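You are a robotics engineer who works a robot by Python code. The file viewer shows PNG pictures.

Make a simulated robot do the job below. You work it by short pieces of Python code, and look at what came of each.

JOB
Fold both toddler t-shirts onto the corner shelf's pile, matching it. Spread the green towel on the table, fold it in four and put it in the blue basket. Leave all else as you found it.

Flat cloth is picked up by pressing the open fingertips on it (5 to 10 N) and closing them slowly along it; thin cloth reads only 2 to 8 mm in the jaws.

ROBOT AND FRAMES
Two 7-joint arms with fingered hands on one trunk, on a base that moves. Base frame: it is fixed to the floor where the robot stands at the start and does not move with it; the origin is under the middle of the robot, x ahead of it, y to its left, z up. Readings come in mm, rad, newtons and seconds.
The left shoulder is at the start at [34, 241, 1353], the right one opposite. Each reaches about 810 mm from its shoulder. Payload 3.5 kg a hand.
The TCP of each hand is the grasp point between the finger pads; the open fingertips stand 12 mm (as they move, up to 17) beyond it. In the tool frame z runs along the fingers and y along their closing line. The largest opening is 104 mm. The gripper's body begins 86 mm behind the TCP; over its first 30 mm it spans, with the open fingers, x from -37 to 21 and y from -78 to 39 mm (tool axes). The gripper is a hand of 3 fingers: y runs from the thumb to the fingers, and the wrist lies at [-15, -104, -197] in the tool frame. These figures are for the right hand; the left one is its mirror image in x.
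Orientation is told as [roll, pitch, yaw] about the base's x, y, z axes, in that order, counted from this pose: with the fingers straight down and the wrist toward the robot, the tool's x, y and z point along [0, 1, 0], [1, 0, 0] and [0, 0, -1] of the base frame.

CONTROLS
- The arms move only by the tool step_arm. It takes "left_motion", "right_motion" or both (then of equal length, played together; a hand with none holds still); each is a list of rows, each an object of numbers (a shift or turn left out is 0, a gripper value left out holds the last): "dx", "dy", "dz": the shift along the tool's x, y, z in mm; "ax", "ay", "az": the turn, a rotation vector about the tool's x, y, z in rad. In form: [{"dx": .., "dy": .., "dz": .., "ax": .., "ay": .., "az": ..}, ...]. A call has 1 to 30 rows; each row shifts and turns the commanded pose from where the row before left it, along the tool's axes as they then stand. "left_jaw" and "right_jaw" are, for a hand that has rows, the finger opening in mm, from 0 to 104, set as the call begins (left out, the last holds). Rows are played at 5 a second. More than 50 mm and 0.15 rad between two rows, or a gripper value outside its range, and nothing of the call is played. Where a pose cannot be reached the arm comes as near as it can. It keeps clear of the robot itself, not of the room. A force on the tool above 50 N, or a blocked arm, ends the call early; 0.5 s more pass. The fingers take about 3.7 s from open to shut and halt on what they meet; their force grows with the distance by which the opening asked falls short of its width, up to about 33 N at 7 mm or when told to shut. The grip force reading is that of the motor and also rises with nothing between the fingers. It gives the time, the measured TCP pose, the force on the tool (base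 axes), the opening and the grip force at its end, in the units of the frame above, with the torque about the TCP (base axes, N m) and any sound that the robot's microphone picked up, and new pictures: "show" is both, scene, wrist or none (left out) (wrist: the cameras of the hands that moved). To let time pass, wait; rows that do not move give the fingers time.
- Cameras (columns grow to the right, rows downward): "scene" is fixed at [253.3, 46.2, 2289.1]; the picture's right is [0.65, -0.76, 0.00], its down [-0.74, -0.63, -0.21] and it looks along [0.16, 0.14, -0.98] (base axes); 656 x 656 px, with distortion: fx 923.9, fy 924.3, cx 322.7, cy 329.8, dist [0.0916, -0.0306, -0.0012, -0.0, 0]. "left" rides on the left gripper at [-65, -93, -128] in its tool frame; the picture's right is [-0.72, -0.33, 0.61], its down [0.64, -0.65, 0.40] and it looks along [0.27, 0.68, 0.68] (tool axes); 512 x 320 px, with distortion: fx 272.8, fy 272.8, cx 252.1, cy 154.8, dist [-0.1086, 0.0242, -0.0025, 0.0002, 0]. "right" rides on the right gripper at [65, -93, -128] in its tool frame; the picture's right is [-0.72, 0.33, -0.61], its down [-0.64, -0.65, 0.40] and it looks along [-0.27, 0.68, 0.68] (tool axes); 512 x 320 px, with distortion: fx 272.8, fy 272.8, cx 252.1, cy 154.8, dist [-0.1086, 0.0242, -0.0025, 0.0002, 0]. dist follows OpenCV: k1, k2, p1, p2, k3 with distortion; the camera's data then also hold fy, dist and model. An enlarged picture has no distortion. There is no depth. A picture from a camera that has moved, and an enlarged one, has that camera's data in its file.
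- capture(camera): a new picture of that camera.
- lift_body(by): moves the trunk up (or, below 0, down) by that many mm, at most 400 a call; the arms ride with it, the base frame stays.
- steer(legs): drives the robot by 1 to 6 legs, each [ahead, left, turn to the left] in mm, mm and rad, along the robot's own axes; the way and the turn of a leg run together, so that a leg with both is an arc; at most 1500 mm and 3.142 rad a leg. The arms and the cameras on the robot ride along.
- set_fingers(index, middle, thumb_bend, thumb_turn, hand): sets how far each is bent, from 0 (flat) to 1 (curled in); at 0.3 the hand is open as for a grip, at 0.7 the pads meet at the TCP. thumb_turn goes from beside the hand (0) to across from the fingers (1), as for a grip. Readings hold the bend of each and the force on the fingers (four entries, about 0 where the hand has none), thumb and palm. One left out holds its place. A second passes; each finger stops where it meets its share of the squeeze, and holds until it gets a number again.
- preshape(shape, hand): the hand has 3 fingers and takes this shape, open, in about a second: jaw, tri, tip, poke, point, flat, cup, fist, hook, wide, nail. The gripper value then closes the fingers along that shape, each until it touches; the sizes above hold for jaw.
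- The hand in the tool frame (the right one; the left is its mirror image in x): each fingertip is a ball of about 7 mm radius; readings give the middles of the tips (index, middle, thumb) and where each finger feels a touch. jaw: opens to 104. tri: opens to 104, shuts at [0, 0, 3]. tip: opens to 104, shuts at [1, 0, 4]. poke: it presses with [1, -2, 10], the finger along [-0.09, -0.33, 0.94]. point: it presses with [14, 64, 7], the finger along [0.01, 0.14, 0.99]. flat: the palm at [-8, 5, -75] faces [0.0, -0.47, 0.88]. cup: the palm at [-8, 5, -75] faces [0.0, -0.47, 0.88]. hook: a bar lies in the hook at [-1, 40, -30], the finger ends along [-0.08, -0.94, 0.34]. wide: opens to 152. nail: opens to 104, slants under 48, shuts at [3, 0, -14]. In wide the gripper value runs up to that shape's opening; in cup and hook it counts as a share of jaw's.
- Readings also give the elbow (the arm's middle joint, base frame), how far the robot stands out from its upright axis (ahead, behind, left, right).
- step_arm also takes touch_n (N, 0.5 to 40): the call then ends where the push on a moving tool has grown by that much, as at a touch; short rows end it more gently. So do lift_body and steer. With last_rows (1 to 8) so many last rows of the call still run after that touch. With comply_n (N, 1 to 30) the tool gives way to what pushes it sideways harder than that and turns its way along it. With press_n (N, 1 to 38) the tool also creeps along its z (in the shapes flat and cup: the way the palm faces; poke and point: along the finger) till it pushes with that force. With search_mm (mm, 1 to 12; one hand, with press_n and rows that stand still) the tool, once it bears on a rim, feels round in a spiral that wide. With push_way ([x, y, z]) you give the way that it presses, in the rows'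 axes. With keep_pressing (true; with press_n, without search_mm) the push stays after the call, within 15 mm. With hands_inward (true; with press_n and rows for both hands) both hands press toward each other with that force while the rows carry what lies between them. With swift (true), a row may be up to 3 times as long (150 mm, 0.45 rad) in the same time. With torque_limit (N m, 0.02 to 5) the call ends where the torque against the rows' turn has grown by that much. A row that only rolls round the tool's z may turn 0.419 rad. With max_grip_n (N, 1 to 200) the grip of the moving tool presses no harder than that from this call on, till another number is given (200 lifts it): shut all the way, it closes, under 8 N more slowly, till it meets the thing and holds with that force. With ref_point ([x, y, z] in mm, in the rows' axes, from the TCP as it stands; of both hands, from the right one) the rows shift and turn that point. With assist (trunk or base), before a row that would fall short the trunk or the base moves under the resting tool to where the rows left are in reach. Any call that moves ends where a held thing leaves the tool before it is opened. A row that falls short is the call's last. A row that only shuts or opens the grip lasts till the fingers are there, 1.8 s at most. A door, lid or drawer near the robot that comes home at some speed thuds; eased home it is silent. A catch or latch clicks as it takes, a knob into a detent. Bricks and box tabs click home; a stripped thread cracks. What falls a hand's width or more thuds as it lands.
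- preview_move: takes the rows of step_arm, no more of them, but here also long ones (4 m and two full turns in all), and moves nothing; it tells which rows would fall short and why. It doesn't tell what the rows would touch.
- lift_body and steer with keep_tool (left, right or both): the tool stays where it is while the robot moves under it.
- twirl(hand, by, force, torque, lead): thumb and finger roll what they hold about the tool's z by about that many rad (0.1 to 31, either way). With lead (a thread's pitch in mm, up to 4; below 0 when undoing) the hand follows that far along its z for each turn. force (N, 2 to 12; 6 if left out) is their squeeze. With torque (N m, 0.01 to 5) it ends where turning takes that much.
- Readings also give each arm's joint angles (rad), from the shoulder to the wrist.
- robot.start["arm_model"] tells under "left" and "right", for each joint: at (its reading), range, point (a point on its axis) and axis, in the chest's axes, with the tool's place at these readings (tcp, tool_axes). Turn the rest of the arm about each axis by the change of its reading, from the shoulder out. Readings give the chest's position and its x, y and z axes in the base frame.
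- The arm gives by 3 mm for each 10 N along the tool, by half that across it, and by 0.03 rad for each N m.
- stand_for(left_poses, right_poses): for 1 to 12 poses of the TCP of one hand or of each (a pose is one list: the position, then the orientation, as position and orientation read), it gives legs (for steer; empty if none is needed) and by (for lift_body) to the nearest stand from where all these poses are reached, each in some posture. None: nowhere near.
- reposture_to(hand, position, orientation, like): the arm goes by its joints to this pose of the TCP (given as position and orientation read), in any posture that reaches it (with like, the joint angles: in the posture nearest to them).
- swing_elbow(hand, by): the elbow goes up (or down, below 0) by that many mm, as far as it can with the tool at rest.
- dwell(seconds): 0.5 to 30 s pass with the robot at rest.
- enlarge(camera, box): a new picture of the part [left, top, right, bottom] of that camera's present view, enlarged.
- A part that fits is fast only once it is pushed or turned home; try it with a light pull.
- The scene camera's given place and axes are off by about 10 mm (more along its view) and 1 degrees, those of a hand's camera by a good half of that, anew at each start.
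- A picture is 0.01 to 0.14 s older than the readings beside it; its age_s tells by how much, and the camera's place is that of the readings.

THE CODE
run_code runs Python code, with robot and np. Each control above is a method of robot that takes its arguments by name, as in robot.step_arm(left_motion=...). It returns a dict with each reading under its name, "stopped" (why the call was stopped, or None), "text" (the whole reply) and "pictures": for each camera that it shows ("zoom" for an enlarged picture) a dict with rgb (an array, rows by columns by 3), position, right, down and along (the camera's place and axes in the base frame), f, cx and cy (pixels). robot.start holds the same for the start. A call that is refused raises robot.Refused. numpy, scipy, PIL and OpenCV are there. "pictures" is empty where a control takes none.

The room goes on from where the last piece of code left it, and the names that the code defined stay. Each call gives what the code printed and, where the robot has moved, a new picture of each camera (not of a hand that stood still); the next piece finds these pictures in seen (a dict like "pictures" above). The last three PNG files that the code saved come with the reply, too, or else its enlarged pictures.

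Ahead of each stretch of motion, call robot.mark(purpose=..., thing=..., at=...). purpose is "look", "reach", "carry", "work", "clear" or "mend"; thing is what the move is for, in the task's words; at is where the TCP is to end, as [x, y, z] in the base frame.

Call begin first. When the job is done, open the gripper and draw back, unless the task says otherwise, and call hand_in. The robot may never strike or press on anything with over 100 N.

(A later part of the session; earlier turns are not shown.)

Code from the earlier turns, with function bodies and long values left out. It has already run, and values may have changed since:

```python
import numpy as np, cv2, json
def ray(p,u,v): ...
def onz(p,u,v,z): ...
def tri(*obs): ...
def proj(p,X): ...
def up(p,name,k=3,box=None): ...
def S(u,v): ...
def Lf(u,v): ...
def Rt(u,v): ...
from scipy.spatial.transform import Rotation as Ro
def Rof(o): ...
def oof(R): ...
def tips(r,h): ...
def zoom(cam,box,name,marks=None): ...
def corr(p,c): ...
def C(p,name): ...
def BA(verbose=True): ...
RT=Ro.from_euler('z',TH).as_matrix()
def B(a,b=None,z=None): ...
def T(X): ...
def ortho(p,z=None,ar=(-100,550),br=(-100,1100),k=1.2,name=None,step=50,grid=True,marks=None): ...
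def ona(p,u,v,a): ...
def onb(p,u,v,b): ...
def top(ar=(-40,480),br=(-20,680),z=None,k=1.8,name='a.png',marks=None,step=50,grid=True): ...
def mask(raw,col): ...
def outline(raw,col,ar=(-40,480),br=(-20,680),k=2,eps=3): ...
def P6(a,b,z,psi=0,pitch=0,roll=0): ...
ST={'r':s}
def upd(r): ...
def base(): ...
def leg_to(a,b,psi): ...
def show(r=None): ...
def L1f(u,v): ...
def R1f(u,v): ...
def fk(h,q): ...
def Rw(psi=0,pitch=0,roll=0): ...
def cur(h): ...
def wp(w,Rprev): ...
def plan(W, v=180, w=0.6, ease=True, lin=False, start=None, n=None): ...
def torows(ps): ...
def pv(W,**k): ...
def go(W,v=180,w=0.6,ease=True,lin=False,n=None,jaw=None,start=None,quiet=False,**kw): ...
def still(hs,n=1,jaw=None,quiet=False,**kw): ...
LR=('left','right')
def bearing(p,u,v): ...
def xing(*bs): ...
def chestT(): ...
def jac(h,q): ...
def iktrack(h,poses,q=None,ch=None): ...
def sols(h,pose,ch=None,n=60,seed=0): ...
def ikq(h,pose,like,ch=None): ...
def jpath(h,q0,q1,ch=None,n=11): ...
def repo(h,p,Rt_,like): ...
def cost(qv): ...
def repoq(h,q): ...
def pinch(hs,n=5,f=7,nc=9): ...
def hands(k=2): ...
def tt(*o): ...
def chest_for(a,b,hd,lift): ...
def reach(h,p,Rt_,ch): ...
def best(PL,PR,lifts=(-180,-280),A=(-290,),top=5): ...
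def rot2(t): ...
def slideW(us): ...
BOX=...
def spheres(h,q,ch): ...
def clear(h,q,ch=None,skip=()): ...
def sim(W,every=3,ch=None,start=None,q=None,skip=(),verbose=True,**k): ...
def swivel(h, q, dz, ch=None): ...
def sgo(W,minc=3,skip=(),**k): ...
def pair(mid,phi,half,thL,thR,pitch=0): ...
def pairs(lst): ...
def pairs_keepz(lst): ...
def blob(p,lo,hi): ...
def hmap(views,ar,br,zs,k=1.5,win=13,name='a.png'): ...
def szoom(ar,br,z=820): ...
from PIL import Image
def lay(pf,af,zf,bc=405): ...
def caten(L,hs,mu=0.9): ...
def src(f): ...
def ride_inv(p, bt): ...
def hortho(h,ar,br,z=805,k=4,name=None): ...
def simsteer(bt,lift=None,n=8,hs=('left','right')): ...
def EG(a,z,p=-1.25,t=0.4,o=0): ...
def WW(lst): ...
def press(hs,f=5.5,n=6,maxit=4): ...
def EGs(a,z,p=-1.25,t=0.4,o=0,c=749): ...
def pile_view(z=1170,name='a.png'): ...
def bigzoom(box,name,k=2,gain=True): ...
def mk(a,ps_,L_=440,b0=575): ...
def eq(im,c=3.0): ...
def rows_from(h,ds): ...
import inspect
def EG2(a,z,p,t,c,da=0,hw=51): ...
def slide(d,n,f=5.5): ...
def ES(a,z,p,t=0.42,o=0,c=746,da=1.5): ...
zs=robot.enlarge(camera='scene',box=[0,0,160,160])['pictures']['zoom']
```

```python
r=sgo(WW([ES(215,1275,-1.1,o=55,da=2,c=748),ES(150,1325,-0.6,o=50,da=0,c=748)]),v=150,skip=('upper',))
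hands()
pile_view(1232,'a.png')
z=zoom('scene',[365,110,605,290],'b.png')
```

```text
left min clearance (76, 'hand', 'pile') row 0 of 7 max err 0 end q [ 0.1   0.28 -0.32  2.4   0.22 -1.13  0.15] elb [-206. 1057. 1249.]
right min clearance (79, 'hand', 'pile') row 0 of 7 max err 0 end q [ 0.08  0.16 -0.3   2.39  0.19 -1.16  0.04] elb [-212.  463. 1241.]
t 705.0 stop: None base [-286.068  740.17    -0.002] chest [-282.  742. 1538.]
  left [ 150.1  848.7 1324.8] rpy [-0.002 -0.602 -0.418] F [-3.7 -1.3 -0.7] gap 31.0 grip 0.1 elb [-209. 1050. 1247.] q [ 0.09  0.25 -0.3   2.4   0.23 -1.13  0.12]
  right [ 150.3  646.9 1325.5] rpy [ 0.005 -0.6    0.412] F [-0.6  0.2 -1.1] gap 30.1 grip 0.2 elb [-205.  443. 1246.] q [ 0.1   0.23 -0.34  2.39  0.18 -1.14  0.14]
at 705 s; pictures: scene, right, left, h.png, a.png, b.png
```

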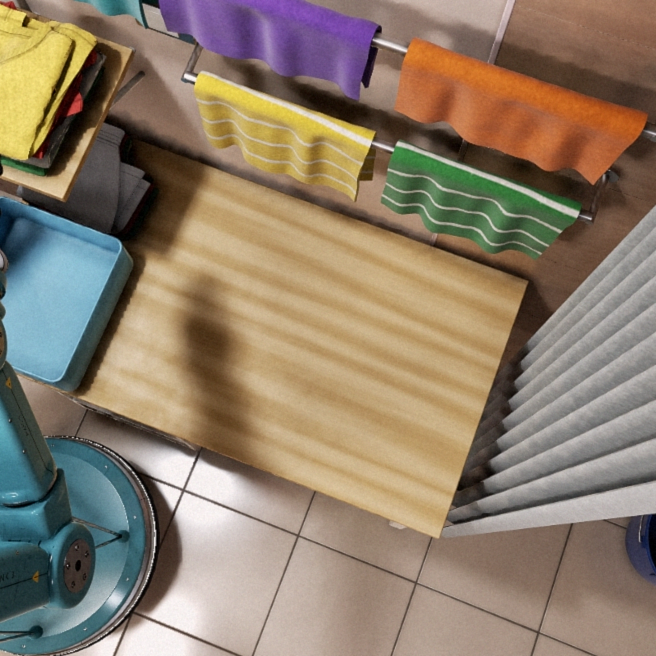

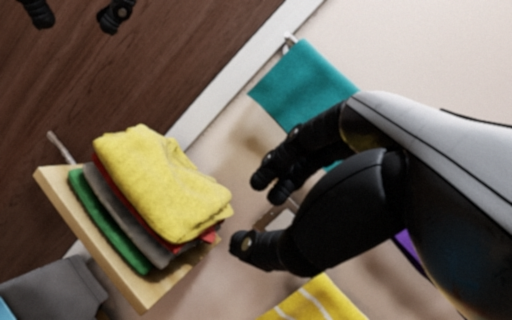

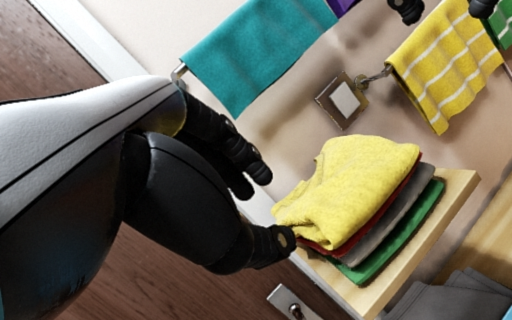

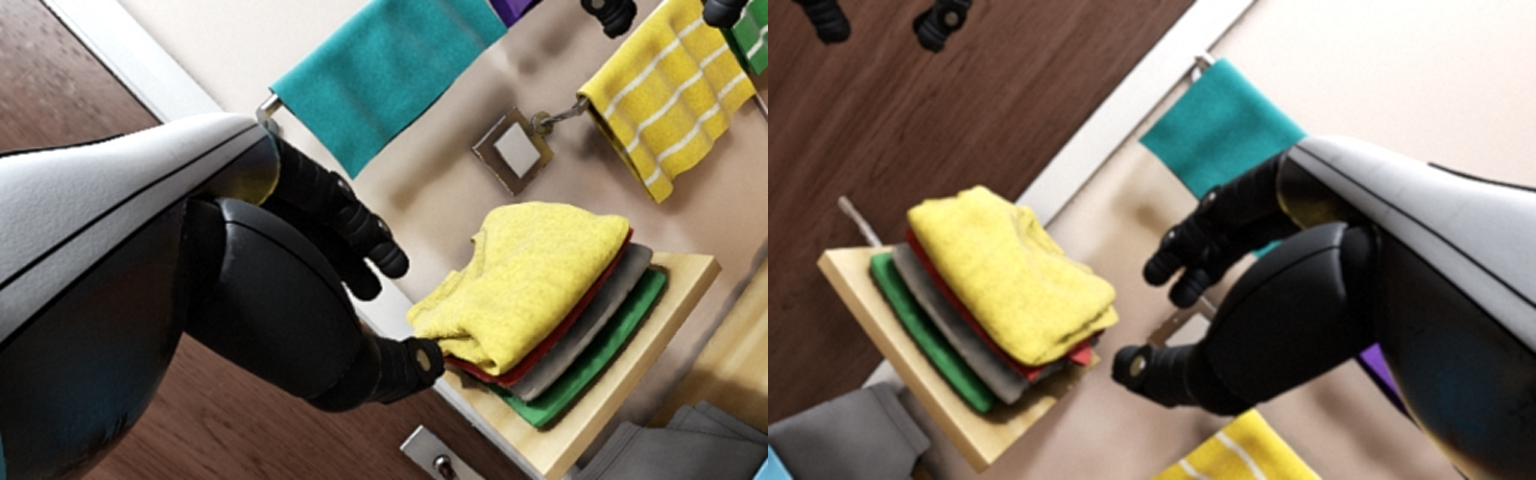

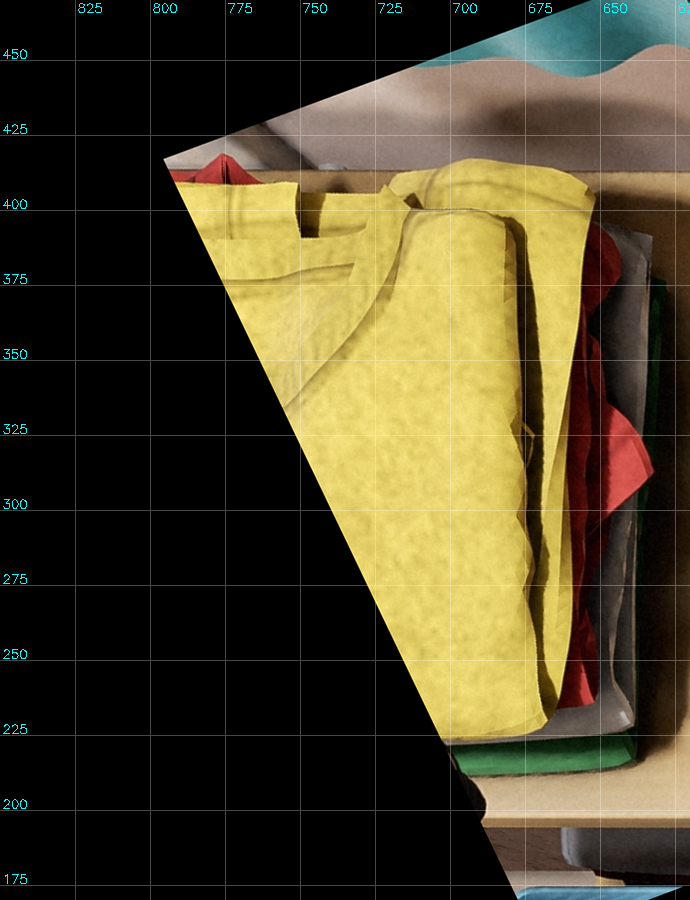

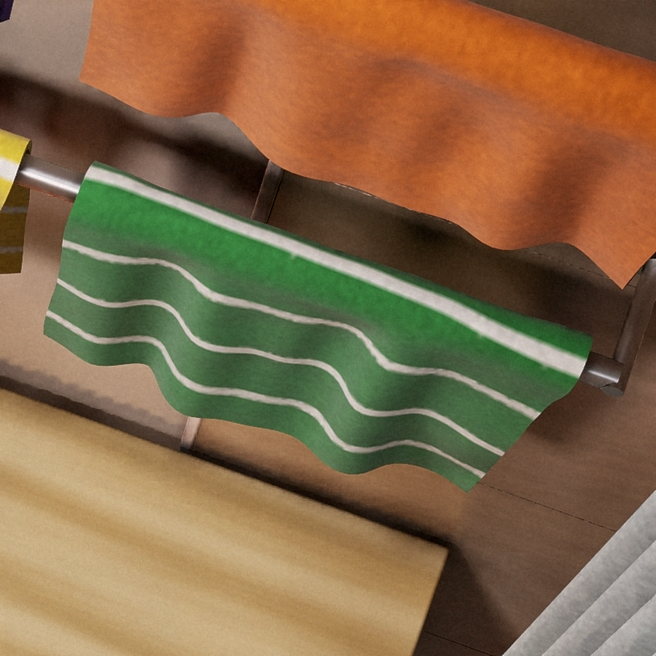

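```python
zl=robot.enlarge(camera='left',box=[240,120,480,300])['pictures']['zoom']; Image.fromarray(zl['rgb']).resize((zl['rgb'].shape[1]*2,zl['rgb'].shape[0]*2),Image.LANCZOS).save('a.png')
zr=robot.enlarge(camera='right',box=[20,110,260,300])['pictures']['zoom']; Image.fromarray(zr['rgb']).resize((zr['rgb'].shape[1]*2,zr['rgb'].shape[0]*2),Image.LANCZOS).save('b.png')
a=ortho(C(zl,'left'),z=1232,ar=(190,460),br=(620,880),k=2.5,step=25); b=ortho(C(zr,'right'),z=1232,ar=(190,460),br=(620,880),k=2.5,step=25)
Image.fromarray(np.hstack([a,b])).save('c.png')
```

```text
at 705 s; pictures: a.png, b.png, c.png
```

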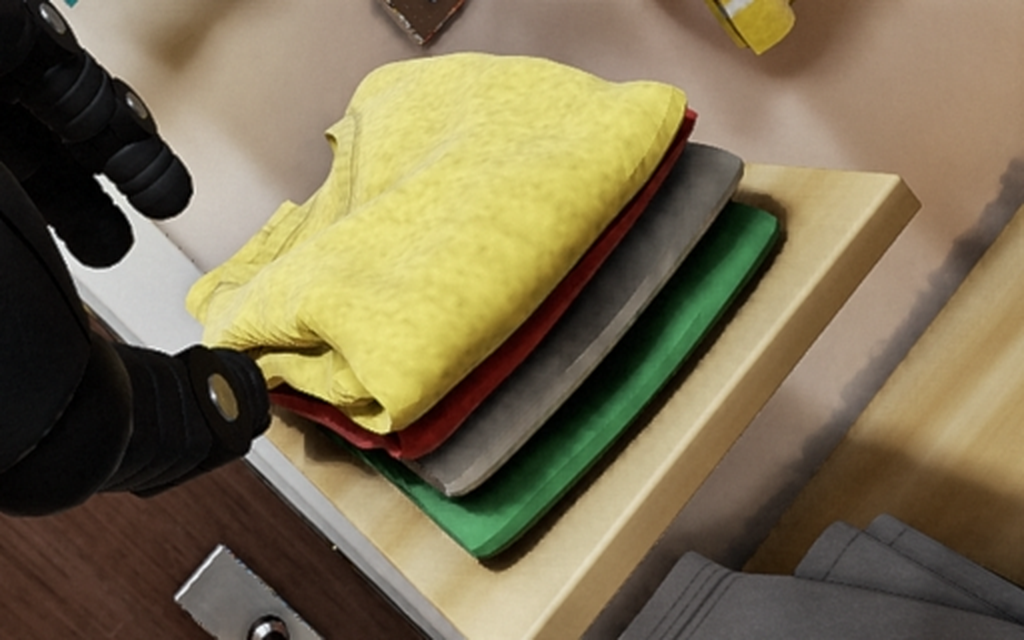

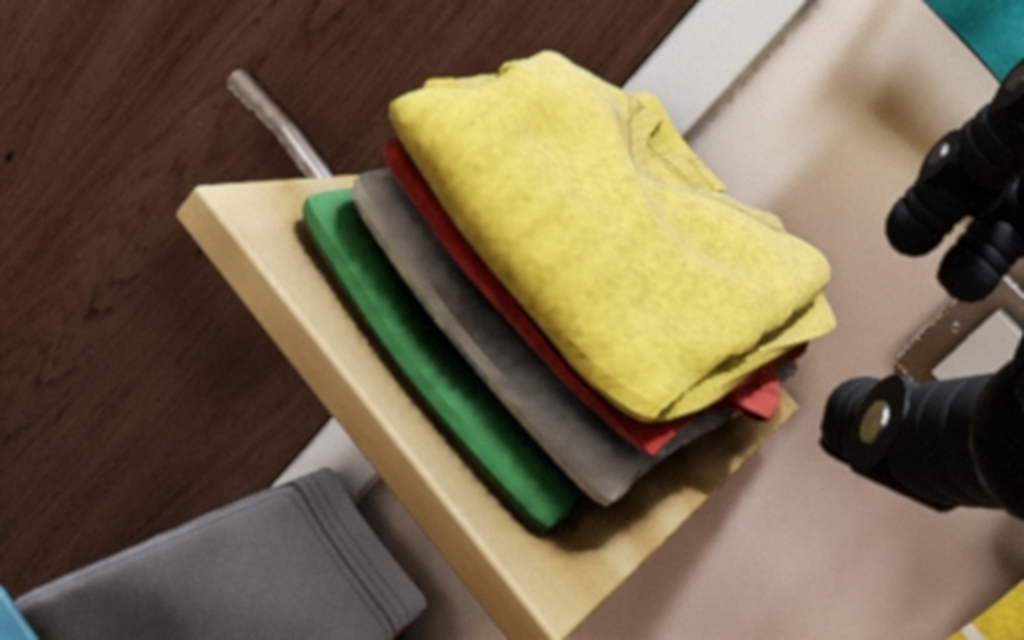

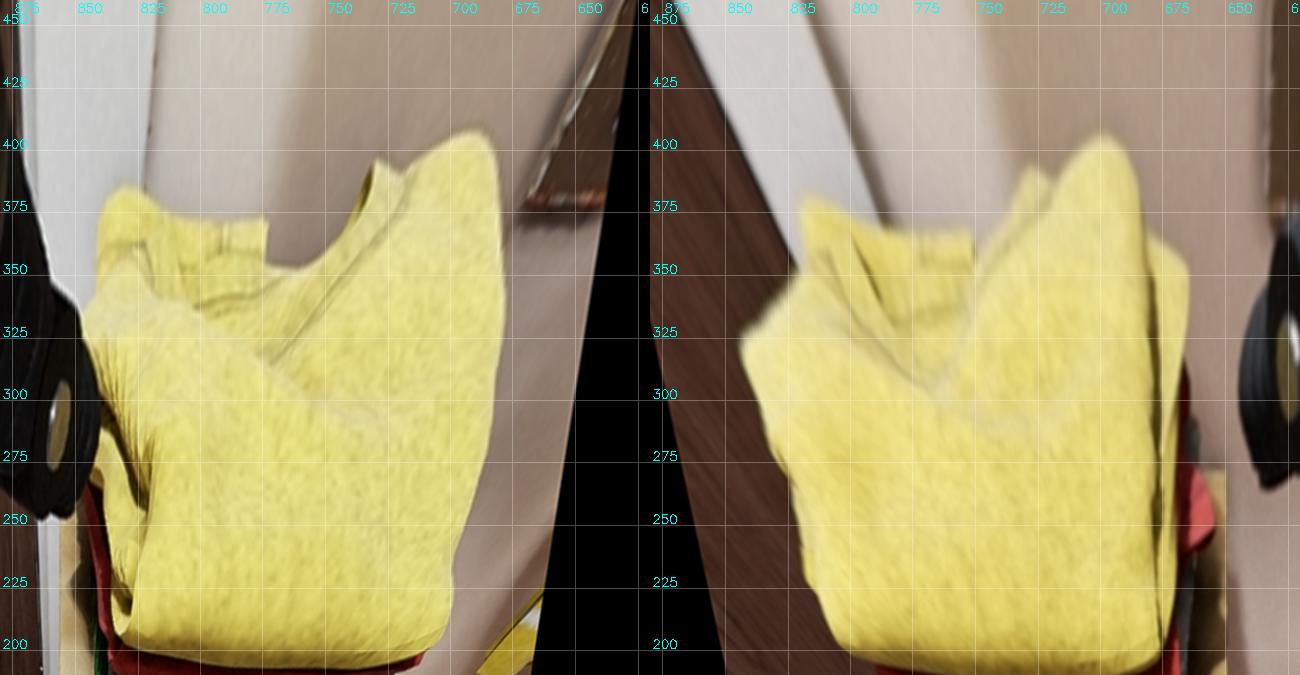

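```python
for nm,(a,b) in {'yelL':((388,430),(392,104)),'yelR':((683,95),(652,421)),'redL':((400,457),(387,148)),'redR':((695,114),(652,453)),'whL':((453,496),(357,182)),'whR':((742,165),(607,503)),'grL':((482,558),(306,205)),'grR':((779,225),(545,530)),'neckR':((327,135),(775,215)),'neckL':((192,292),(650,95))}.items():
    print(nm,tt((zl,'left',a[0]/2,a[1]/2),(zr,'right',b[0]/2,b[1]/2)))
```

```text
yelL (array([ 238.,  829., 1209.]), [0.3, 0.3])
yelR (array([ 238.,  680., 1206.]), [0.8, 0.8])
redL (array([ 255.,  830., 1186.]), [1.8, 1.8])
redR (array([ 249.,  673., 1191.]), [0.6, 0.6])
whL (array([ 249.,  828., 1169.]), [0.1, 0.1])
whR (array([ 248.,  672., 1164.]), [0.3, 0.3])
grL (array([ 245.,  835., 1148.]), [0.1, 0.1])
grR (array([ 242.,  680., 1144.]), [0.3, 0.3])
neckR (array([ 398.,  730., 1230.]), [0.6, 0.6])
neckL (array([ 410.,  831., 1220.]), [0.1, 0.1])
at 705 s; pictures: none, as the robot has not moved
```

```python
BOX['pile']=([230,662,1137],[430,850,1245])
am=robot.start['arm_model']['right']; print([j['range'] for j in am['joints']] if 'joints' in am else am)
```

```text
{'at': [2.28132, 0.48223, -1.60448, 1.96943, -1.55544, 1.5427, -1.65213], 'range': [[-1.15192, 2.96706], [-0.40143, 2.56563], [-2.56563, 2.56563], [0.03491, 2.51327], [-2.86234, 2.86234], [-2.00713, 2.00713], [-3.00197, 3.00197]], 'point': [[20.0, -173.5, 0.0], [20.0, -240.5, 0.0], [80.8, -282.5, 52.3], [233.3, -355.0, 182.2], [262.6, -268.6, 203.4], [278.4, -80.1, 209.2], [313.1, -80.1, 166.5]], 'axis': [[0.0, -1.0, 0.0], [0.6522, 0.0, -0.758], [0.6716, -0.4638, 0.5778], [-0.64, 0.0298, 0.7678], [0.0834, 0.996, 0.0308], [-0.7735, 0.0842, -0.6281], [0.6304, -0.0005, -0.7763]], 'slides': [False, False, False, False, False, False, False], 'tcp': [390.0, -65.0, 15.9], 'tool_axes':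 [[0.0027, 1.0, 0.0015], [0.9993, -0.0027, 0.0362], [0.0362, 0.0014, -0.9993]]}
at 705 s; pictures: none, as the robot has not moved
```

```python
def rideto(bt,dz):
    b0=base(); out={}
    for h in LR:
        p,R=cur(h); d=rot2(bt[2]-b0[2])@(p[:2]-np.array(b0[:2]))
        out[h]=(np.array([bt[0]+d[0],bt[1]+d[1],p[2]+dz]),Ro.from_euler('z',bt[2]-b0[2]).as_matrix()@R)
    return out
import io,contextlib
for bt,lift,pl,pr in [((-290,300,-0.2),-204,-0.35,-0.1),((-290,330,-0.3),-204,-0.4,-0.2),((-290,300,-0.1),-204,-0.35,-0.15),((-290,340,-0.2),-260,-0.4,-0.25),((-290,300,-0.2),-260,-0.35,-0.1)]:
    st=rideto(bt,1354+lift-1538); ch=chest_for(*bt,lift)
    W={'left':[(270,265,1000,pl,-1.5,0),(385,240,1020,pl,-1.9,0),(392,237,1085,pl,-1.9,0)],'right':[(270,60,1000,pr,-1.5,0),(385,35,1020,pr,-1.9,0),(392,32,1085,pr,-1.9,0)]}
    print(bt,lift,[st[h][0].round() for h in LR]); res=sim(W,ch=ch,start=st,verbose=False,skip=('towelG',))
```

```text
(-290, 300, -0.2) -204 [array([159., 321., 937.]), array([120., 123., 938.])]
left min clearance (0, 'wrist', 'table') row 12 of 15 max err 51 end q [ 0.71 -0.36  0.11  1.15 -0.44  0.87  0.13] elb [-15. 383. 919.]
right min clearance (0, 'wrist', 'table') row 12 of 15 max err 50 end q [ 0.86 -0.16 -0.01  0.93 -0.11  0.92 -0.01] elb [-40.  55. 935.]
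(-290, 330, -0.3) -204 [array([159., 306., 937.]), array([100., 113., 938.])]
left min clearance (-3, 'fore', 'basket') row 1 of 15 max err 52 end q [ 0.69 -0.34  0.17  1.22 -0.48  0.85  0.18] elb [-10. 394. 912.]
right min clearance (0, 'wrist', 'table') row 12 of 15 max err 50 end q [ 1.28 -0.23  0.11  0.08 -0.14  1.37 -0.13] elb [   1.   57. 1042.]
(-290, 300, -0.1) -204 [array([155., 365., 937.]), array([135., 164., 938.])]
left min clearance (1, 'wrist', 'table') row 12 of 15 max err 51 end q [ 0.8  -0.4   0.02  0.95 -0.36  0.93  0.05] elb [-10. 397. 938.]
right min clearance (1, 'wrist', 'table') row 12 of 15 max err 52 end q [ 0.76 -0.12  0.07  1.13 -0.12  0.84 -0.05] elb [-40.  68. 913.]
(-290, 340, -0.2) -260 [array([159., 361., 881.]), array([120., 163., 882.])]
left min clearance (-32, 'fore', 'table') row 11 of 15 max err 63 end q [ 0.78 -0.39 -0.01  1.26 -0.4   0.7   0.1 ] elb [  0. 409. 871.]
right min clearance (-28, 'fore', 'table') row 11 of 15 max err 63 end q [ 0.87 -0.19  0.06  1.19 -0.13  0.7  -0.1 ] elb [-32.  99. 874.]
(-290, 300, -0.2) -260 [array([159., 321., 881.]), array([120., 123., 882.])]
left min clearance (-38, 'fore', 'table') row 11 of 15 max err 65 end q [ 0.72 -0.33 -0.01  1.37 -0.37  0.64  0.11] elb [ -5. 387. 857.]
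right min clearance (-31, 'fore', 'table') row 11 of 15 max err 62 end q [ 0.86 -0.14 -0.08  1.2  -0.03  0.68 -0.05] elb [-36.  49. 870.]
at 705 s; pictures: none, as the robot has not moved
```

```python
for bt,lift,pl,pr in [((-290,300,-0.2),-204,-0.35,-0.1),((-290,280,-0.15),-204,-0.3,-0.1),((-290,260,-0.15),-204,-0.3,-0.1),((-290,300,-0.1),-204,-0.35,-0.2),((-290,280,-0.15),-180,-0.3,-0.1)]:
    st=rideto(bt,0); ch0=chest_for(*bt,184)
    print(bt,lift,[st[h][0].round() for h in LR])
    W0={'left':[(255,265,1410,pl,-1.3,0)],'right':[(255,60,1410,pr,-1.3,0)]}
    res=sim(W0,ch=ch0,start=st,verbose=False); q={h:res[h][0][-1][0] for h in LR}
    st={h:(res[h][2][-1][0]+[0,0,lift-184],res[h][2][-1][1]) for h in LR}; ch=chest_for(*bt,lift)
    W={'left':[(330,245,1090,pl,-2.0,0),(385,237,1090,pl,-2.05,0),(385,237,1125,pl,-2.05,0)],'right':[(330,40,1090,pr,-2.0,0),(385,32,1090,pr,-2.05,0),(385,32,1125,pr,-2.05,0)]}
    res=sim(W,ch=ch,start=st,q=q,verbose=False,skip=('towelG',))
```

```text
(-290, 300, -0.2) -204 [array([ 159.,  321., 1325.]), array([ 120.,  123., 1326.])]
left min clearance (141, 'fing', 'upper') row 8 of 8 max err 0 end q [ 0.11 -0.22 -0.21  1.83 -0.3  -0.11  0.1 ] elb [-185.  451. 1257.]
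right min clearance (53, 'wrist', 'curtain') row 8 of 8 max err 0 end q [ 0.23 -0.14 -0.12  1.72 -0.24 -0.09  0.13] elb [-225.   87. 1263.]
left min clearance (11, 'thumb', 'towelY') row 10 of 10 max err 0 end q [ 0.8  -0.29 -0.01  1.07 -0.23  0.98  0.  ] elb [ 11. 396. 930.]
right min clearance (16, 'wrist', 'curtain') row 9 of 10 max err 0 end q [ 0.95 -0.19  0.05  0.83 -0.18  1.08  0.01] elb [-21.  56. 957.]
(-290, 280, -0.15) -204 [array([ 157.,  323., 1325.]), array([ 128.,  123., 1326.])]
left min clearance (142, 'fing', 'upper') row 8 of 8 max err 0 end q [ 0.11 -0.24 -0.22  1.82 -0.33 -0.1   0.11] elb [-194.  430. 1259.]
right min clearance (53, 'wrist', 'curtain') row 7 of 8 max err 0 end q [ 0.19 -0.18 -0.1   1.76 -0.32 -0.1   0.15] elb [-224.   84. 1261.]
left min clearance (12, 'thumb', 'towelY') row 10 of 10 max err 0 end q [ 0.81 -0.32 -0.    1.04 -0.25  1.   -0.02] elb [  5. 382. 934.]
right min clearance (16, 'wrist', 'curtain') row 9 of 10 max err 0 end q [ 0.89 -0.21  0.11  0.95 -0.24  1.03  0.02] elb [-21.  56. 943.]
(-290, 260, -0.15) -204 [array([ 157.,  303., 1325.]), array([ 128.,  103., 1326.])]
left min clearance (142, 'fing', 'upper') row 8 of 8 max err 0 end q [ 0.1  -0.18 -0.21  1.86 -0.26 -0.12  0.1 ] elb [-193.  428. 1254.]
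right min clearance (51, 'wrist', 'curtain') row 6 of 8 max err 0 end q [ 0.18 -0.24 -0.11  1.76 -0.4  -0.09  0.16] elb [-225.   83. 1264.]
left min clearance (12, 'thumb', 'towelY') row 10 of 10 max err 0 end q [ 0.78 -0.27 -0.03  1.1  -0.2   0.97  0.  ] elb [  3. 377. 925.]
right min clearance (16, 'wrist', 'curtain') row 9 of 10 max err 0 end q [ 0.89 -0.26  0.14  0.95 -0.29  1.04  0.01] elb [-22.  51. 945.]
(-290, 300, -0.1) -204 [array([ 155.,  365., 1325.]), array([ 135.,  164., 1326.])]
left min clearance (141, 'fing', 'upper') row 9 of 9 max err 0 end q [ 0.16 -0.24 -0.28  1.73 -0.26 -0.09  0.08] elb [-188.  450. 1264.]
right min clearance (75, 'wrist', 'curtain') row 8 of 9 max err 0 end q [ 0.16 -0.26  0.01  1.81 -0.49 -0.09  0.2 ] elb [-220.  128. 1263.]
left min clearance (11, 'thumb', 'towelY') row 10 of 10 max err 0 end q [ 0.9  -0.35 -0.07  0.85 -0.19  1.07 -0.04] elb [ 14. 405. 955.]
right min clearance (23, 'fore', 'table') row 6 of 10 max err 0 end q [ 0.86 -0.23  0.28  1.05 -0.36  1.01  0.02] elb [-18.  93. 936.]
(-290, 280, -0.15) -180 [array([ 157.,  323., 1325.]), array([ 128.,  123., 1326.])]
left min clearance (142, 'fing', 'upper') row 8 of 8 max err 0 end q [ 0.11 -0.24 -0.22  1.82 -0.33 -0.1   0.11] elb [-194.  430. 1259.]
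right min clearance (53, 'wrist', 'curtain') row 7 of 8 max err 0 end q [ 0.19 -0.18 -0.1   1.76 -0.32 -0.1   0.15] elb [-224.   84. 1261.]
left min clearance (12, 'thumb', 'towelY') row 10 of 10 max err 0 end q [ 0.82 -0.31  0.01  0.9  -0.23  1.1  -0.03] elb [  7. 386. 963.]
right min clearance (16, 'wrist', 'curtain') row 9 of 10 max err 0 end q [ 0.91 -0.2   0.13  0.8  -0.23  1.15  0.  ] elb [-20.  52. 975.]
at 705 s; pictures: none, as the robot has not moved
```

```python
robot.mark(purpose='reach',thing='green towel',at=list(B(392,237,1095)))
bt=(-290,285,-0.15)
r=upd(robot.steer(legs=[leg_to(*bt)])); show()
r=sgo({'left':[(255,262,1415,-0.3,-1.35,0)],'right':[(255,65,1415,-0.2,-1.35,0)]},jaw=60)
r=upd(robot.lift_body(by=-374)); show()
hands()
```

```text
t 708.2 stop: None base [-284.524  281.467   -0.152] chest [-285.  279. 1538.]
  left [ 157.9  319.  1324.9] rpy [-0.002 -0.602 -0.57 ] F [-3.9 -0.1 -1.3] gap 31.0 grip 0.1 elb [-167.  573. 1247.] q [ 0.09  0.25 -0.3   2.4   0.23 -1.13  0.12]
  right [ 128.   119.3 1325.2] rpy [ 0.007 -0.6    0.262] F [ 0.4 -0.6 -0.2] gap 30.1 grip 0.1 elb [-255.  -27. 1246.] q [ 0.1   0.23 -0.34  2.39  0.18 -1.14  0.13]
left min clearance (145, 'fing', 'upper') row 9 of 9 max err 0 end q [ 0.08 -0.25 -0.25  1.93 -0.36 -0.06  0.1 ] elb [-191.  425. 1251.]
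right min clearance (74, 'wrist', 'curtain') row 3 of 9 max err 0 end q [ 0.14 -0.36 -0.07  1.87 -0.56 -0.01  0.18] elb [-220.  134. 1263.]
t 712.4 stop: None base [-284.589  281.278   -0.152] chest [-285.  280. 1538.]
  left [ 255.1  261.7 1415.1] rpy [ 0.009 -1.351 -0.312] F [-8.8 -3.5 -2.4] gap 58.9 grip 0.1 elb [-115.  541. 1259.] q [ 0.3   0.2  -0.64  1.92 -1.29 -0.55  1.39]
  right [ 255.1   65.6 1415.3] rpy [-0.004 -1.353 -0.195] F [ 1.  -0.5  0.7] gap 58.1 grip 0.0 elb [-185.  -50. 1273.] q [ 0.38  0.29 -0.66  1.87 -1.3  -0.74  1.45]
t 717.4 stop: None base [-284.589  281.278   -0.152] chest [-228.  271. 1164.]
  left [ 254.8  262.5 1042. ] rpy [ 0.009 -1.351 -0.312] F [-9.  -4.4 -1.5] gap 58.9 grip 0.0 elb [-102.  544.  869.] q [ 0.3   0.22 -0.66  2.13 -1.27 -0.58  1.26]
  right [ 255.    65.3 1042.1] rpy [-0.    -1.351 -0.197] F [0.4 0.3 0.3] gap 58.1 grip 0.0 elb [-206.   46.  861.] q [ 0.19 -0.04 -0.35  2.09 -1.33 -0.36  1.12]
at 717 s; pictures: scene, right, left, h.png
```

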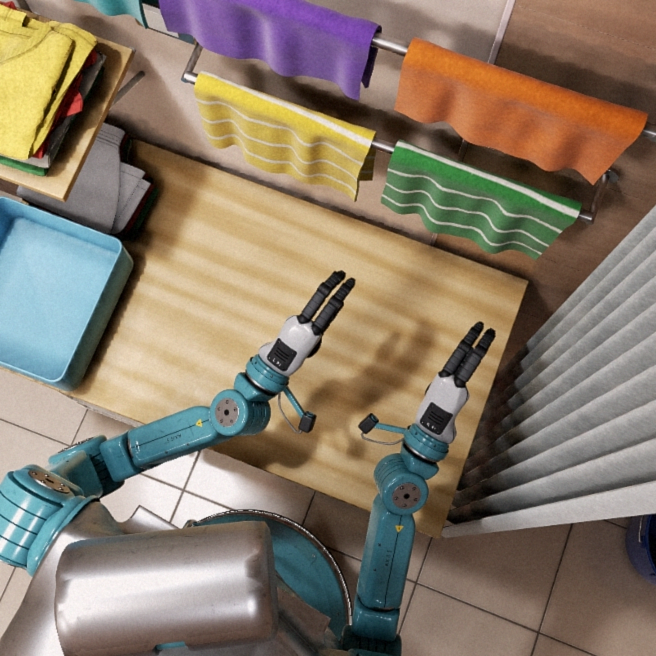

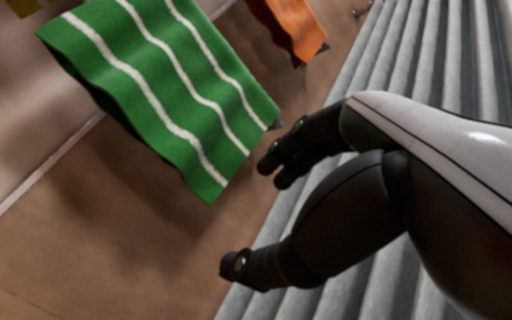

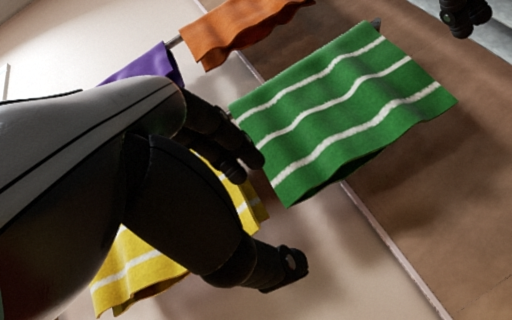

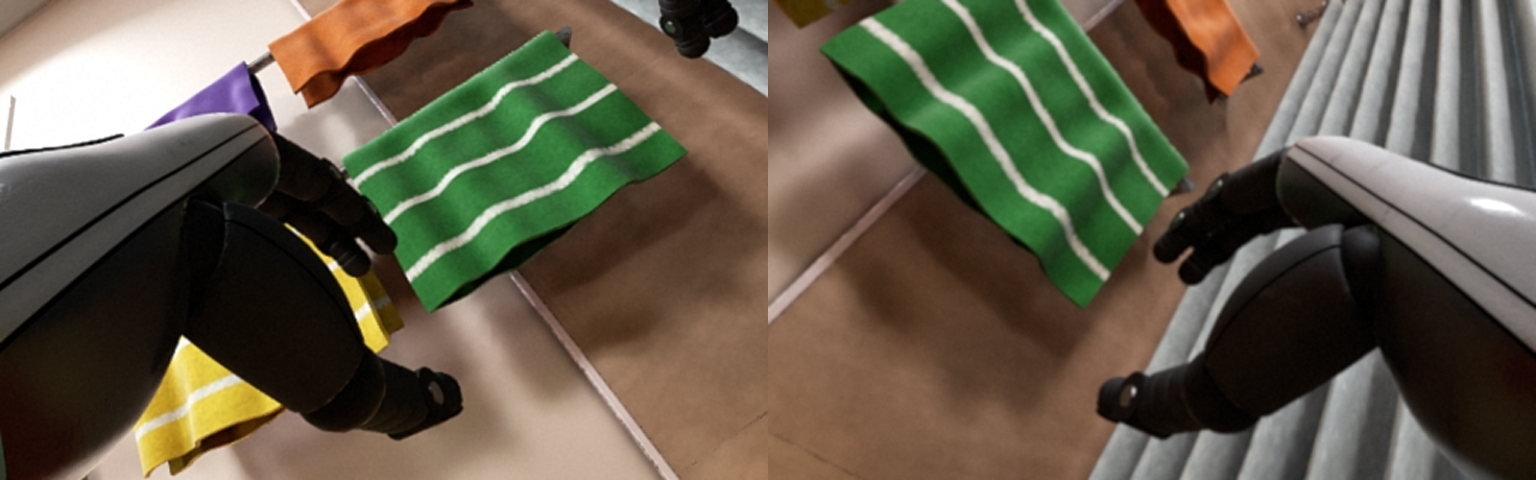

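```python
def gam(im,g=0.55): return (255*(im/255.)**g).astype(np.uint8)
zl=robot.enlarge(camera='left',box=[260,70,476,220])['pictures']['zoom']; Image.fromarray(gam(zl['rgb'])).resize((1024,640),Image.LANCZOS).save('a.png')
zr=robot.enlarge(camera='right',box=[0,10,300,220])['pictures']['zoom']; Image.fromarray(gam(zr['rgb'])).resize((1024,640),Image.LANCZOS).save('b.png')
gl0,gr0=zl,zr
pl_=robot.capture(camera='left')['pictures']['left'];pr_=robot.capture(camera='right')['pictures']['right']
print(tt((pl_,'left',286,208),(pr_,'right',34.5,32)),tt((pl_,'left',458,101),(pr_,'right',211,205)))
print(tt((pl_,'left',367,20),(pr_,'right',281,112)))
```

```text
(array([ 393.,  255., 1078.]), [0.3, 0.3]) (array([ 393.,   23., 1074.]), [0.4, 0.4])
(array([ 381.,   18., 1240.]), [0.7, 0.7])
at 717 s; pictures: a.png, b.png
```

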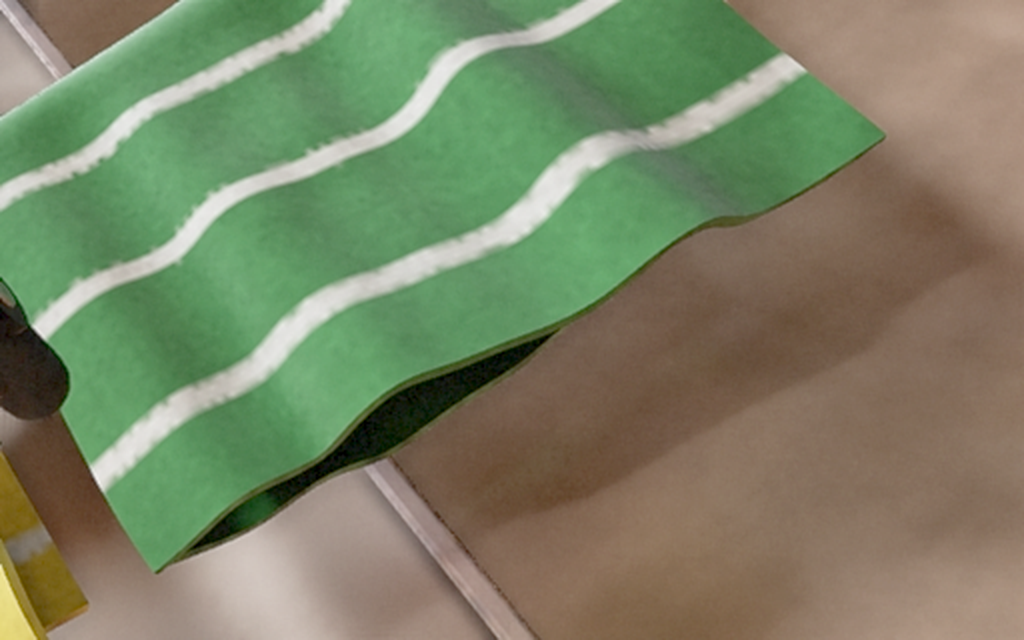

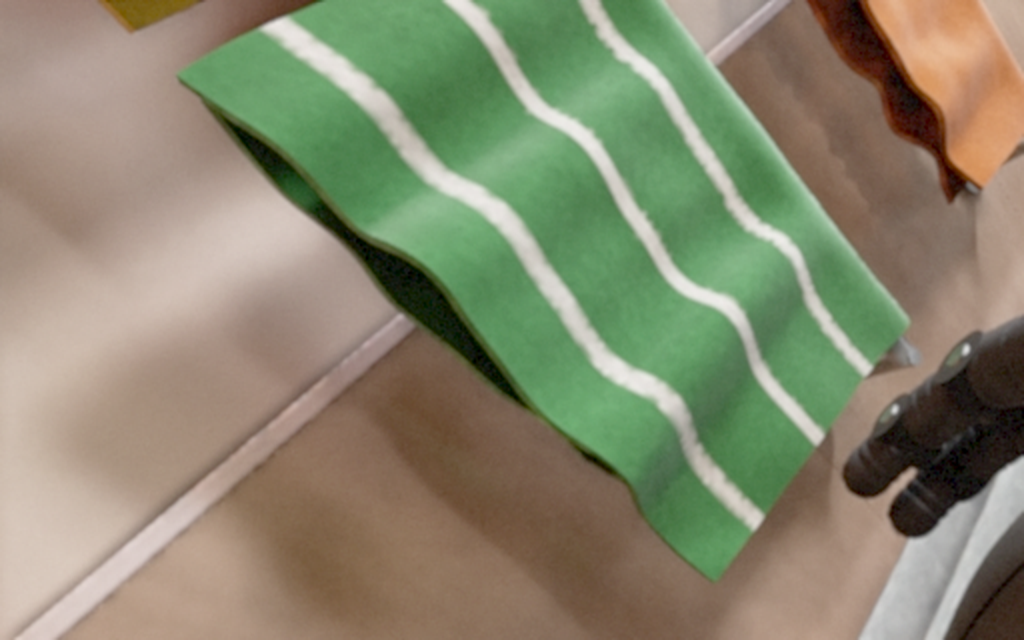

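```python
zg=robot.enlarge(camera='scene',box=[365,110,605,290])['pictures']['zoom']
ortho(C(zg,'scene'),z=1076,ar=(350,450),br=(-10,290),k=4,name='a.png',step=10)
W={'left':[(300,250,1075,-0.3,-1.75,0),(345,240,1090,-0.3,-2.0,0),(390,237,1090,-0.3,-2.05,0)],'right':[(300,52,1075,-0.2,-1.75,0),(345,42,1090,-0.2,-2.0,0),(390,40,1090,-0.2,-2.05,0)]}
res=sim(W,every=2,skip=('towelG',))
r=pv(W)
```

```text
left min clearance (25, 'fing', 'towelY') row 8 of 8 max err 0 end q [ 1.    0.03 -0.89  0.79 -2.33 -1.31  2.71] elb [ 58. 456. 971.]
   0 [ 255.  263. 1042.] elb [-101.  544.  869.] q [ 0.31  0.22 -0.66  2.13 -1.27 -0.58  1.26] err 0 0.0 (43, 'fore', 'table')
   2 [ 271.  258. 1058.] elb [-90. 533. 871.] q [ 0.35  0.19 -0.64  1.98 -1.73 -0.54  1.72] err 0 0.0 (32, 'fore', 'table')
   4 [ 300.  250. 1075.] elb [-33. 535. 894.] q [ 0.56  0.23 -0.77  1.7  -2.08 -0.79  2.16] err 0 0.0 (31, 'elbow', 'table')
   6 [ 340.  241. 1090.] elb [ 22. 502. 929.] q [ 0.8   0.16 -0.86  1.27 -2.27 -1.11  2.48] err 0 0.0 (53, 'fore', 'table')
   8 [ 390.  237. 1090.] elb [ 58. 456. 971.] q [ 1.    0.03 -0.89  0.79 -2.33 -1.31  2.71] err 0 0.0 (25, 'fing', 'towelY')
right min clearance (-18, 'fore', 'curtain') row 6 of 8 max err 0 end q [ 1.03  0.03 -0.71  0.65 -2.41 -1.35  2.7 ] elb [ -3.   2. 980.]
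   0 [ 255.   65. 1042.] elb [-207.   47.  861.] q [ 0.19 -0.04 -0.35  2.09 -1.33 -0.36  1.12] err 0 0.0 (79, 'wrist', 'curtain')
   2 [ 271.   60. 1058.] elb [-183.   17.  865.] q [ 0.29  0.05 -0.39  1.94 -1.91 -0.43  1.77] err 0 0.0 (67, 'fore', 'table')
   4 [ 300.   52. 1075.] elb [-129.  -35.  889.] q [ 0.51  0.21 -0.56  1.66 -2.16 -0.76  2.17] err 0 0.0 (28, 'fore', 'curtain')
   6 [ 340.   42. 1090.] elb [-64. -36. 927.] q [ 0.77  0.19 -0.67  1.22 -2.34 -1.1   2.48] err 0 0.0 (-18, 'fore', 'curtain')
   8 [ 390.   40. 1090.] elb [ -3.   2. 980.] q [ 1.03  0.03 -0.71  0.65 -2.41 -1.35  2.7 ] err 0 0.0 (0, 'elbow', 'curtain')
8 rows: every row is in reach
left fingertips at the last pose, as now bent (base frame): [[653.0, 282.0, 1124.0], [652.0, 299.0, 1124.0], [686.0, 289.0, 1057.0]]
right fingertips at the last pose, as now bent (base frame): [[717.0, 106.0, 1124.0], [719.0, 89.0, 1124.0], [751.0, 104.0, 1057.0]]
at 717 s; pictures: scene, a.png
```

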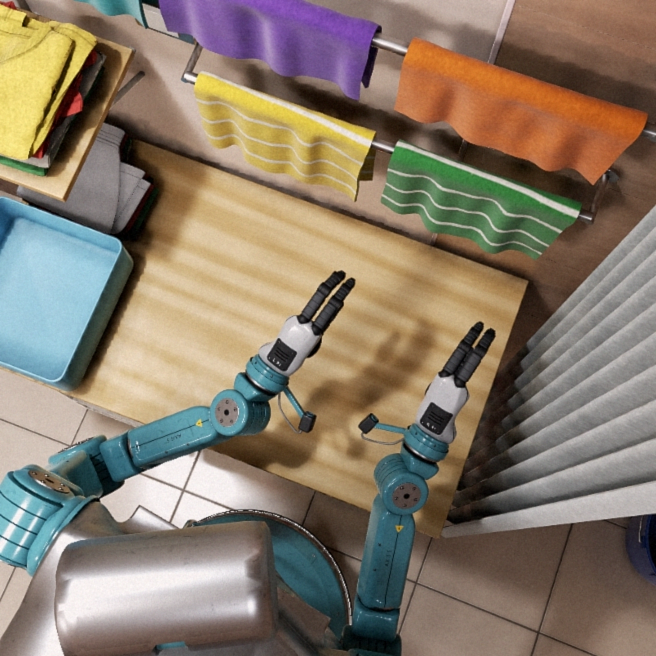

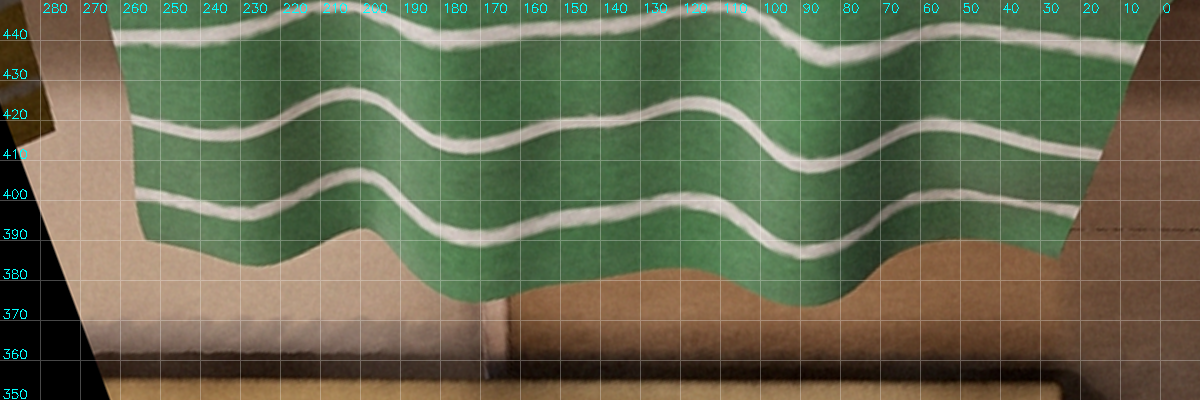

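```python
PG={'left':(325,252,1088,-0.3,-1.98,0),'right':(325,54,1088,-0.2,-1.98,0)}
like0={'left':[0.55,-0.3,0.0,1.5,-0.3,0.7,0.0],'right':[0.6,-0.25,0.15,1.4,-0.3,0.7,0.0]}
LK={}
ch=chestT()
for h in LR:
    P=(np.array(PG[h][:3],float),Rw(*PG[h][3:]))
    o=iktrack(h,[P]*3,like0[h])[-1]; LK[h]=o[0]; print(h,o[0].round(2),o[1].round(),o[2])
    q0=np.array(ST['r'][h+'_joint angles'])
    for u in np.linspace(0,1,7):
        q=q0+(o[0]-q0)*u; p,Rr,_,_=fk(h,q); print('   ',(ch[1]@p+ch[0]).round(),oof(ch[1]@Rr).round(2),clear(h,q))
res=sim({'left':[(385,237,1090,-0.3,-2.05,0)],'right':[(385,42,1090,-0.2,-2.05,0)]},q=LK,start={h:(np.array(PG[h][:3],float),Rw(*PG[h][3:])) for h in LR},skip=('towelG',),every=2)
```

```text
left [ 0.49 -0.32 -0.07  1.37 -0.29  0.9   0.02] [-70. 393. 899.] 0.12475549464325382
    [ 254.  262. 1042.] [ 0.01 -1.35 -0.31] (43, 'fore', 'table')
    [ 279.  232. 1028.] [ 0.44 -1.3  -0.83] (35, 'fore', 'table')
    [ 297.  209. 1026.] [ 0.71 -1.29 -1.19] (31, 'fore', 'table')
    [ 308.  196. 1036.] [ 1.08 -1.33 -1.62] (29, 'fore', 'table')
    [ 316.  198. 1055.] [ 1.8  -1.37 -2.34] (28, 'fore', 'table')
    [ 322.  217. 1076.] [ 2.63 -1.3  -3.1 ] (29, 'fore', 'table')
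    [ 325.  252. 1088.] [-3.14 -1.16  2.84] (30, 'fore', 'table')
right [ 0.57 -0.32  0.1   1.29 -0.31  0.94 -0.06] [-93. 101. 909.] 0.1138958331025887
    [ 255.   65. 1042.] [-0.01 -1.35 -0.19] (78, 'wrist', 'curtain')
    [ 288.   85. 1029.] [-0.44 -1.33  0.35] (68, 'wrist', 'curtain')
    [ 311.  100. 1027.] [-0.79 -1.34  0.78] (54, 'fore', 'table')
    [ 326.  107. 1037.] [-1.3  -1.37  1.33] (42, 'fore', 'table')
    [ 333.  102. 1055.] [-2.06 -1.37  2.09] (36, 'fore', 'table')
    [ 333.   84. 1074.] [-2.71 -1.28  2.67] (34, 'fore', 'table')
    [ 325.   54. 1088.] [-3.14 -1.16  2.94] (37, 'fore', 'table')
left min clearance (30, 'fore', 'table') row 0 of 3 max err 0 end q [ 0.82 -0.3   0.02  0.84 -0.23  1.18 -0.04] elb [ 10. 387. 950.]
   0 [ 325.  252. 1088.] elb [-70. 393. 899.] q [ 0.49 -0.32 -0.07  1.37 -0.29  0.9   0.02] err 0 0.0 (30, 'fore', 'table')
   2 [ 365.  242. 1089.] elb [-19. 389. 928.] q [ 0.69 -0.31 -0.01  1.05 -0.25  1.07 -0.02] err 0 0.0 (40, 'thumb', 'towelY')
   3 [ 385.  237. 1090.] elb [ 10. 387. 950.] q [ 0.82 -0.3   0.02  0.84 -0.23  1.18 -0.04] err 0 0.0 (30, 'fing', 'towelY')
right min clearance (37, 'fore', 'table') row 0 of 3 max err 0 end q [ 0.92 -0.25  0.18  0.71 -0.25  1.24 -0.13] elb [-16.  65. 966.]
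   0 [ 325.   54. 1088.] elb [-93. 101. 909.] q [ 0.57 -0.32  0.1   1.29 -0.31  0.94 -0.06] err 0 0.0 (37, 'fore', 'table')
   2 [ 365.   46. 1089.] elb [-44.  80. 940.] q [ 0.78 -0.28  0.15  0.96 -0.27  1.12 -0.1 ] err 0 0.0 (43, 'wrist', 'curtain')
   3 [ 385.   42. 1090.] elb [-16.  65. 966.] q [ 0.92 -0.25  0.18  0.71 -0.25  1.24 -0.13] err 0 0.0 (38, 'wrist', 'curtain')
at 717 s; pictures: none, as the robot has not moved
```

```python
def selfd(ql,qr,ch=None):
    ch=ch or chestT(); A=spheres('left',ql,ch);Bq=spheres('right',qr,ch)
    return min((round(np.linalg.norm(a[1]-b[1])-a[2]-b[2]),a[0],b[0]) for a in A for b in Bq)
q0={h:np.array(ST['r'][h+'_joint angles']) for h in LR}
U=np.linspace(0,1,9)
print('right first',[selfd(q0['left'],q0['right']+(LK['right']-q0['right'])*u) for u in U]); print([selfd(q0['left']+(LK['left']-q0['left'])*u,LK['right']) for u in U])
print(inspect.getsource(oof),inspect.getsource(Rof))
```

```text
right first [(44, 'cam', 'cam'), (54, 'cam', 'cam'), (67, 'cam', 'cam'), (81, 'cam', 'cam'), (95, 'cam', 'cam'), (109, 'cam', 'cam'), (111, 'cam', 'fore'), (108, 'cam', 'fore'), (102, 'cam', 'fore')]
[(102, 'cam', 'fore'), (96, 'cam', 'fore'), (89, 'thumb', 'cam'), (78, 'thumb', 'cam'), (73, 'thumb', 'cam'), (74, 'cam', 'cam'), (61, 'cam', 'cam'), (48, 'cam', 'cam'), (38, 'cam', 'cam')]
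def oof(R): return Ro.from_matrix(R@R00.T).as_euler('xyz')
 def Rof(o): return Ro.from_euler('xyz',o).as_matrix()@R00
at 717 s; pictures: none, as the robot has not moved
```

```python
for h in ('right','left'):
    r=upd(robot.reposture_to(hand=h,position=[float(x) for x in B(*PG[h][:3])],orientation=[float(x) for x in oof(RT@Rw(*PG[h][3:]))],like=[float(x) for x in LK[h]]))
    if r['stopped']: break
show()
hands()
```

```text
Traceback (most recent call last):
  File "code217", line 2, in <module>
    r=upd(robot.reposture_to(hand=h,position=[float(x) for x in B(*PG[h][:3])],orientation=[float(x) for x in oof(RT@Rw(*PG[h][3:]))],like=[float(x) for x in LK[h]]))
          ~~~~~~~~~~~~~~~~~~^^^^^^^^^^^^^^^^^^^^^^^^^^^^^^^^^^^^^^^^^^^^^^^^^^^^^^^^^^^^^^^^^^^^^^^^^^^^^^^^^^^^^^^^^^^^^^^^^^^^^^^^^^^^^^^^^^^^^^^^^^^^^^^^^^^^^^^^^
Refused: it found no way there; nothing moved
at 717 s; pictures: scene
```

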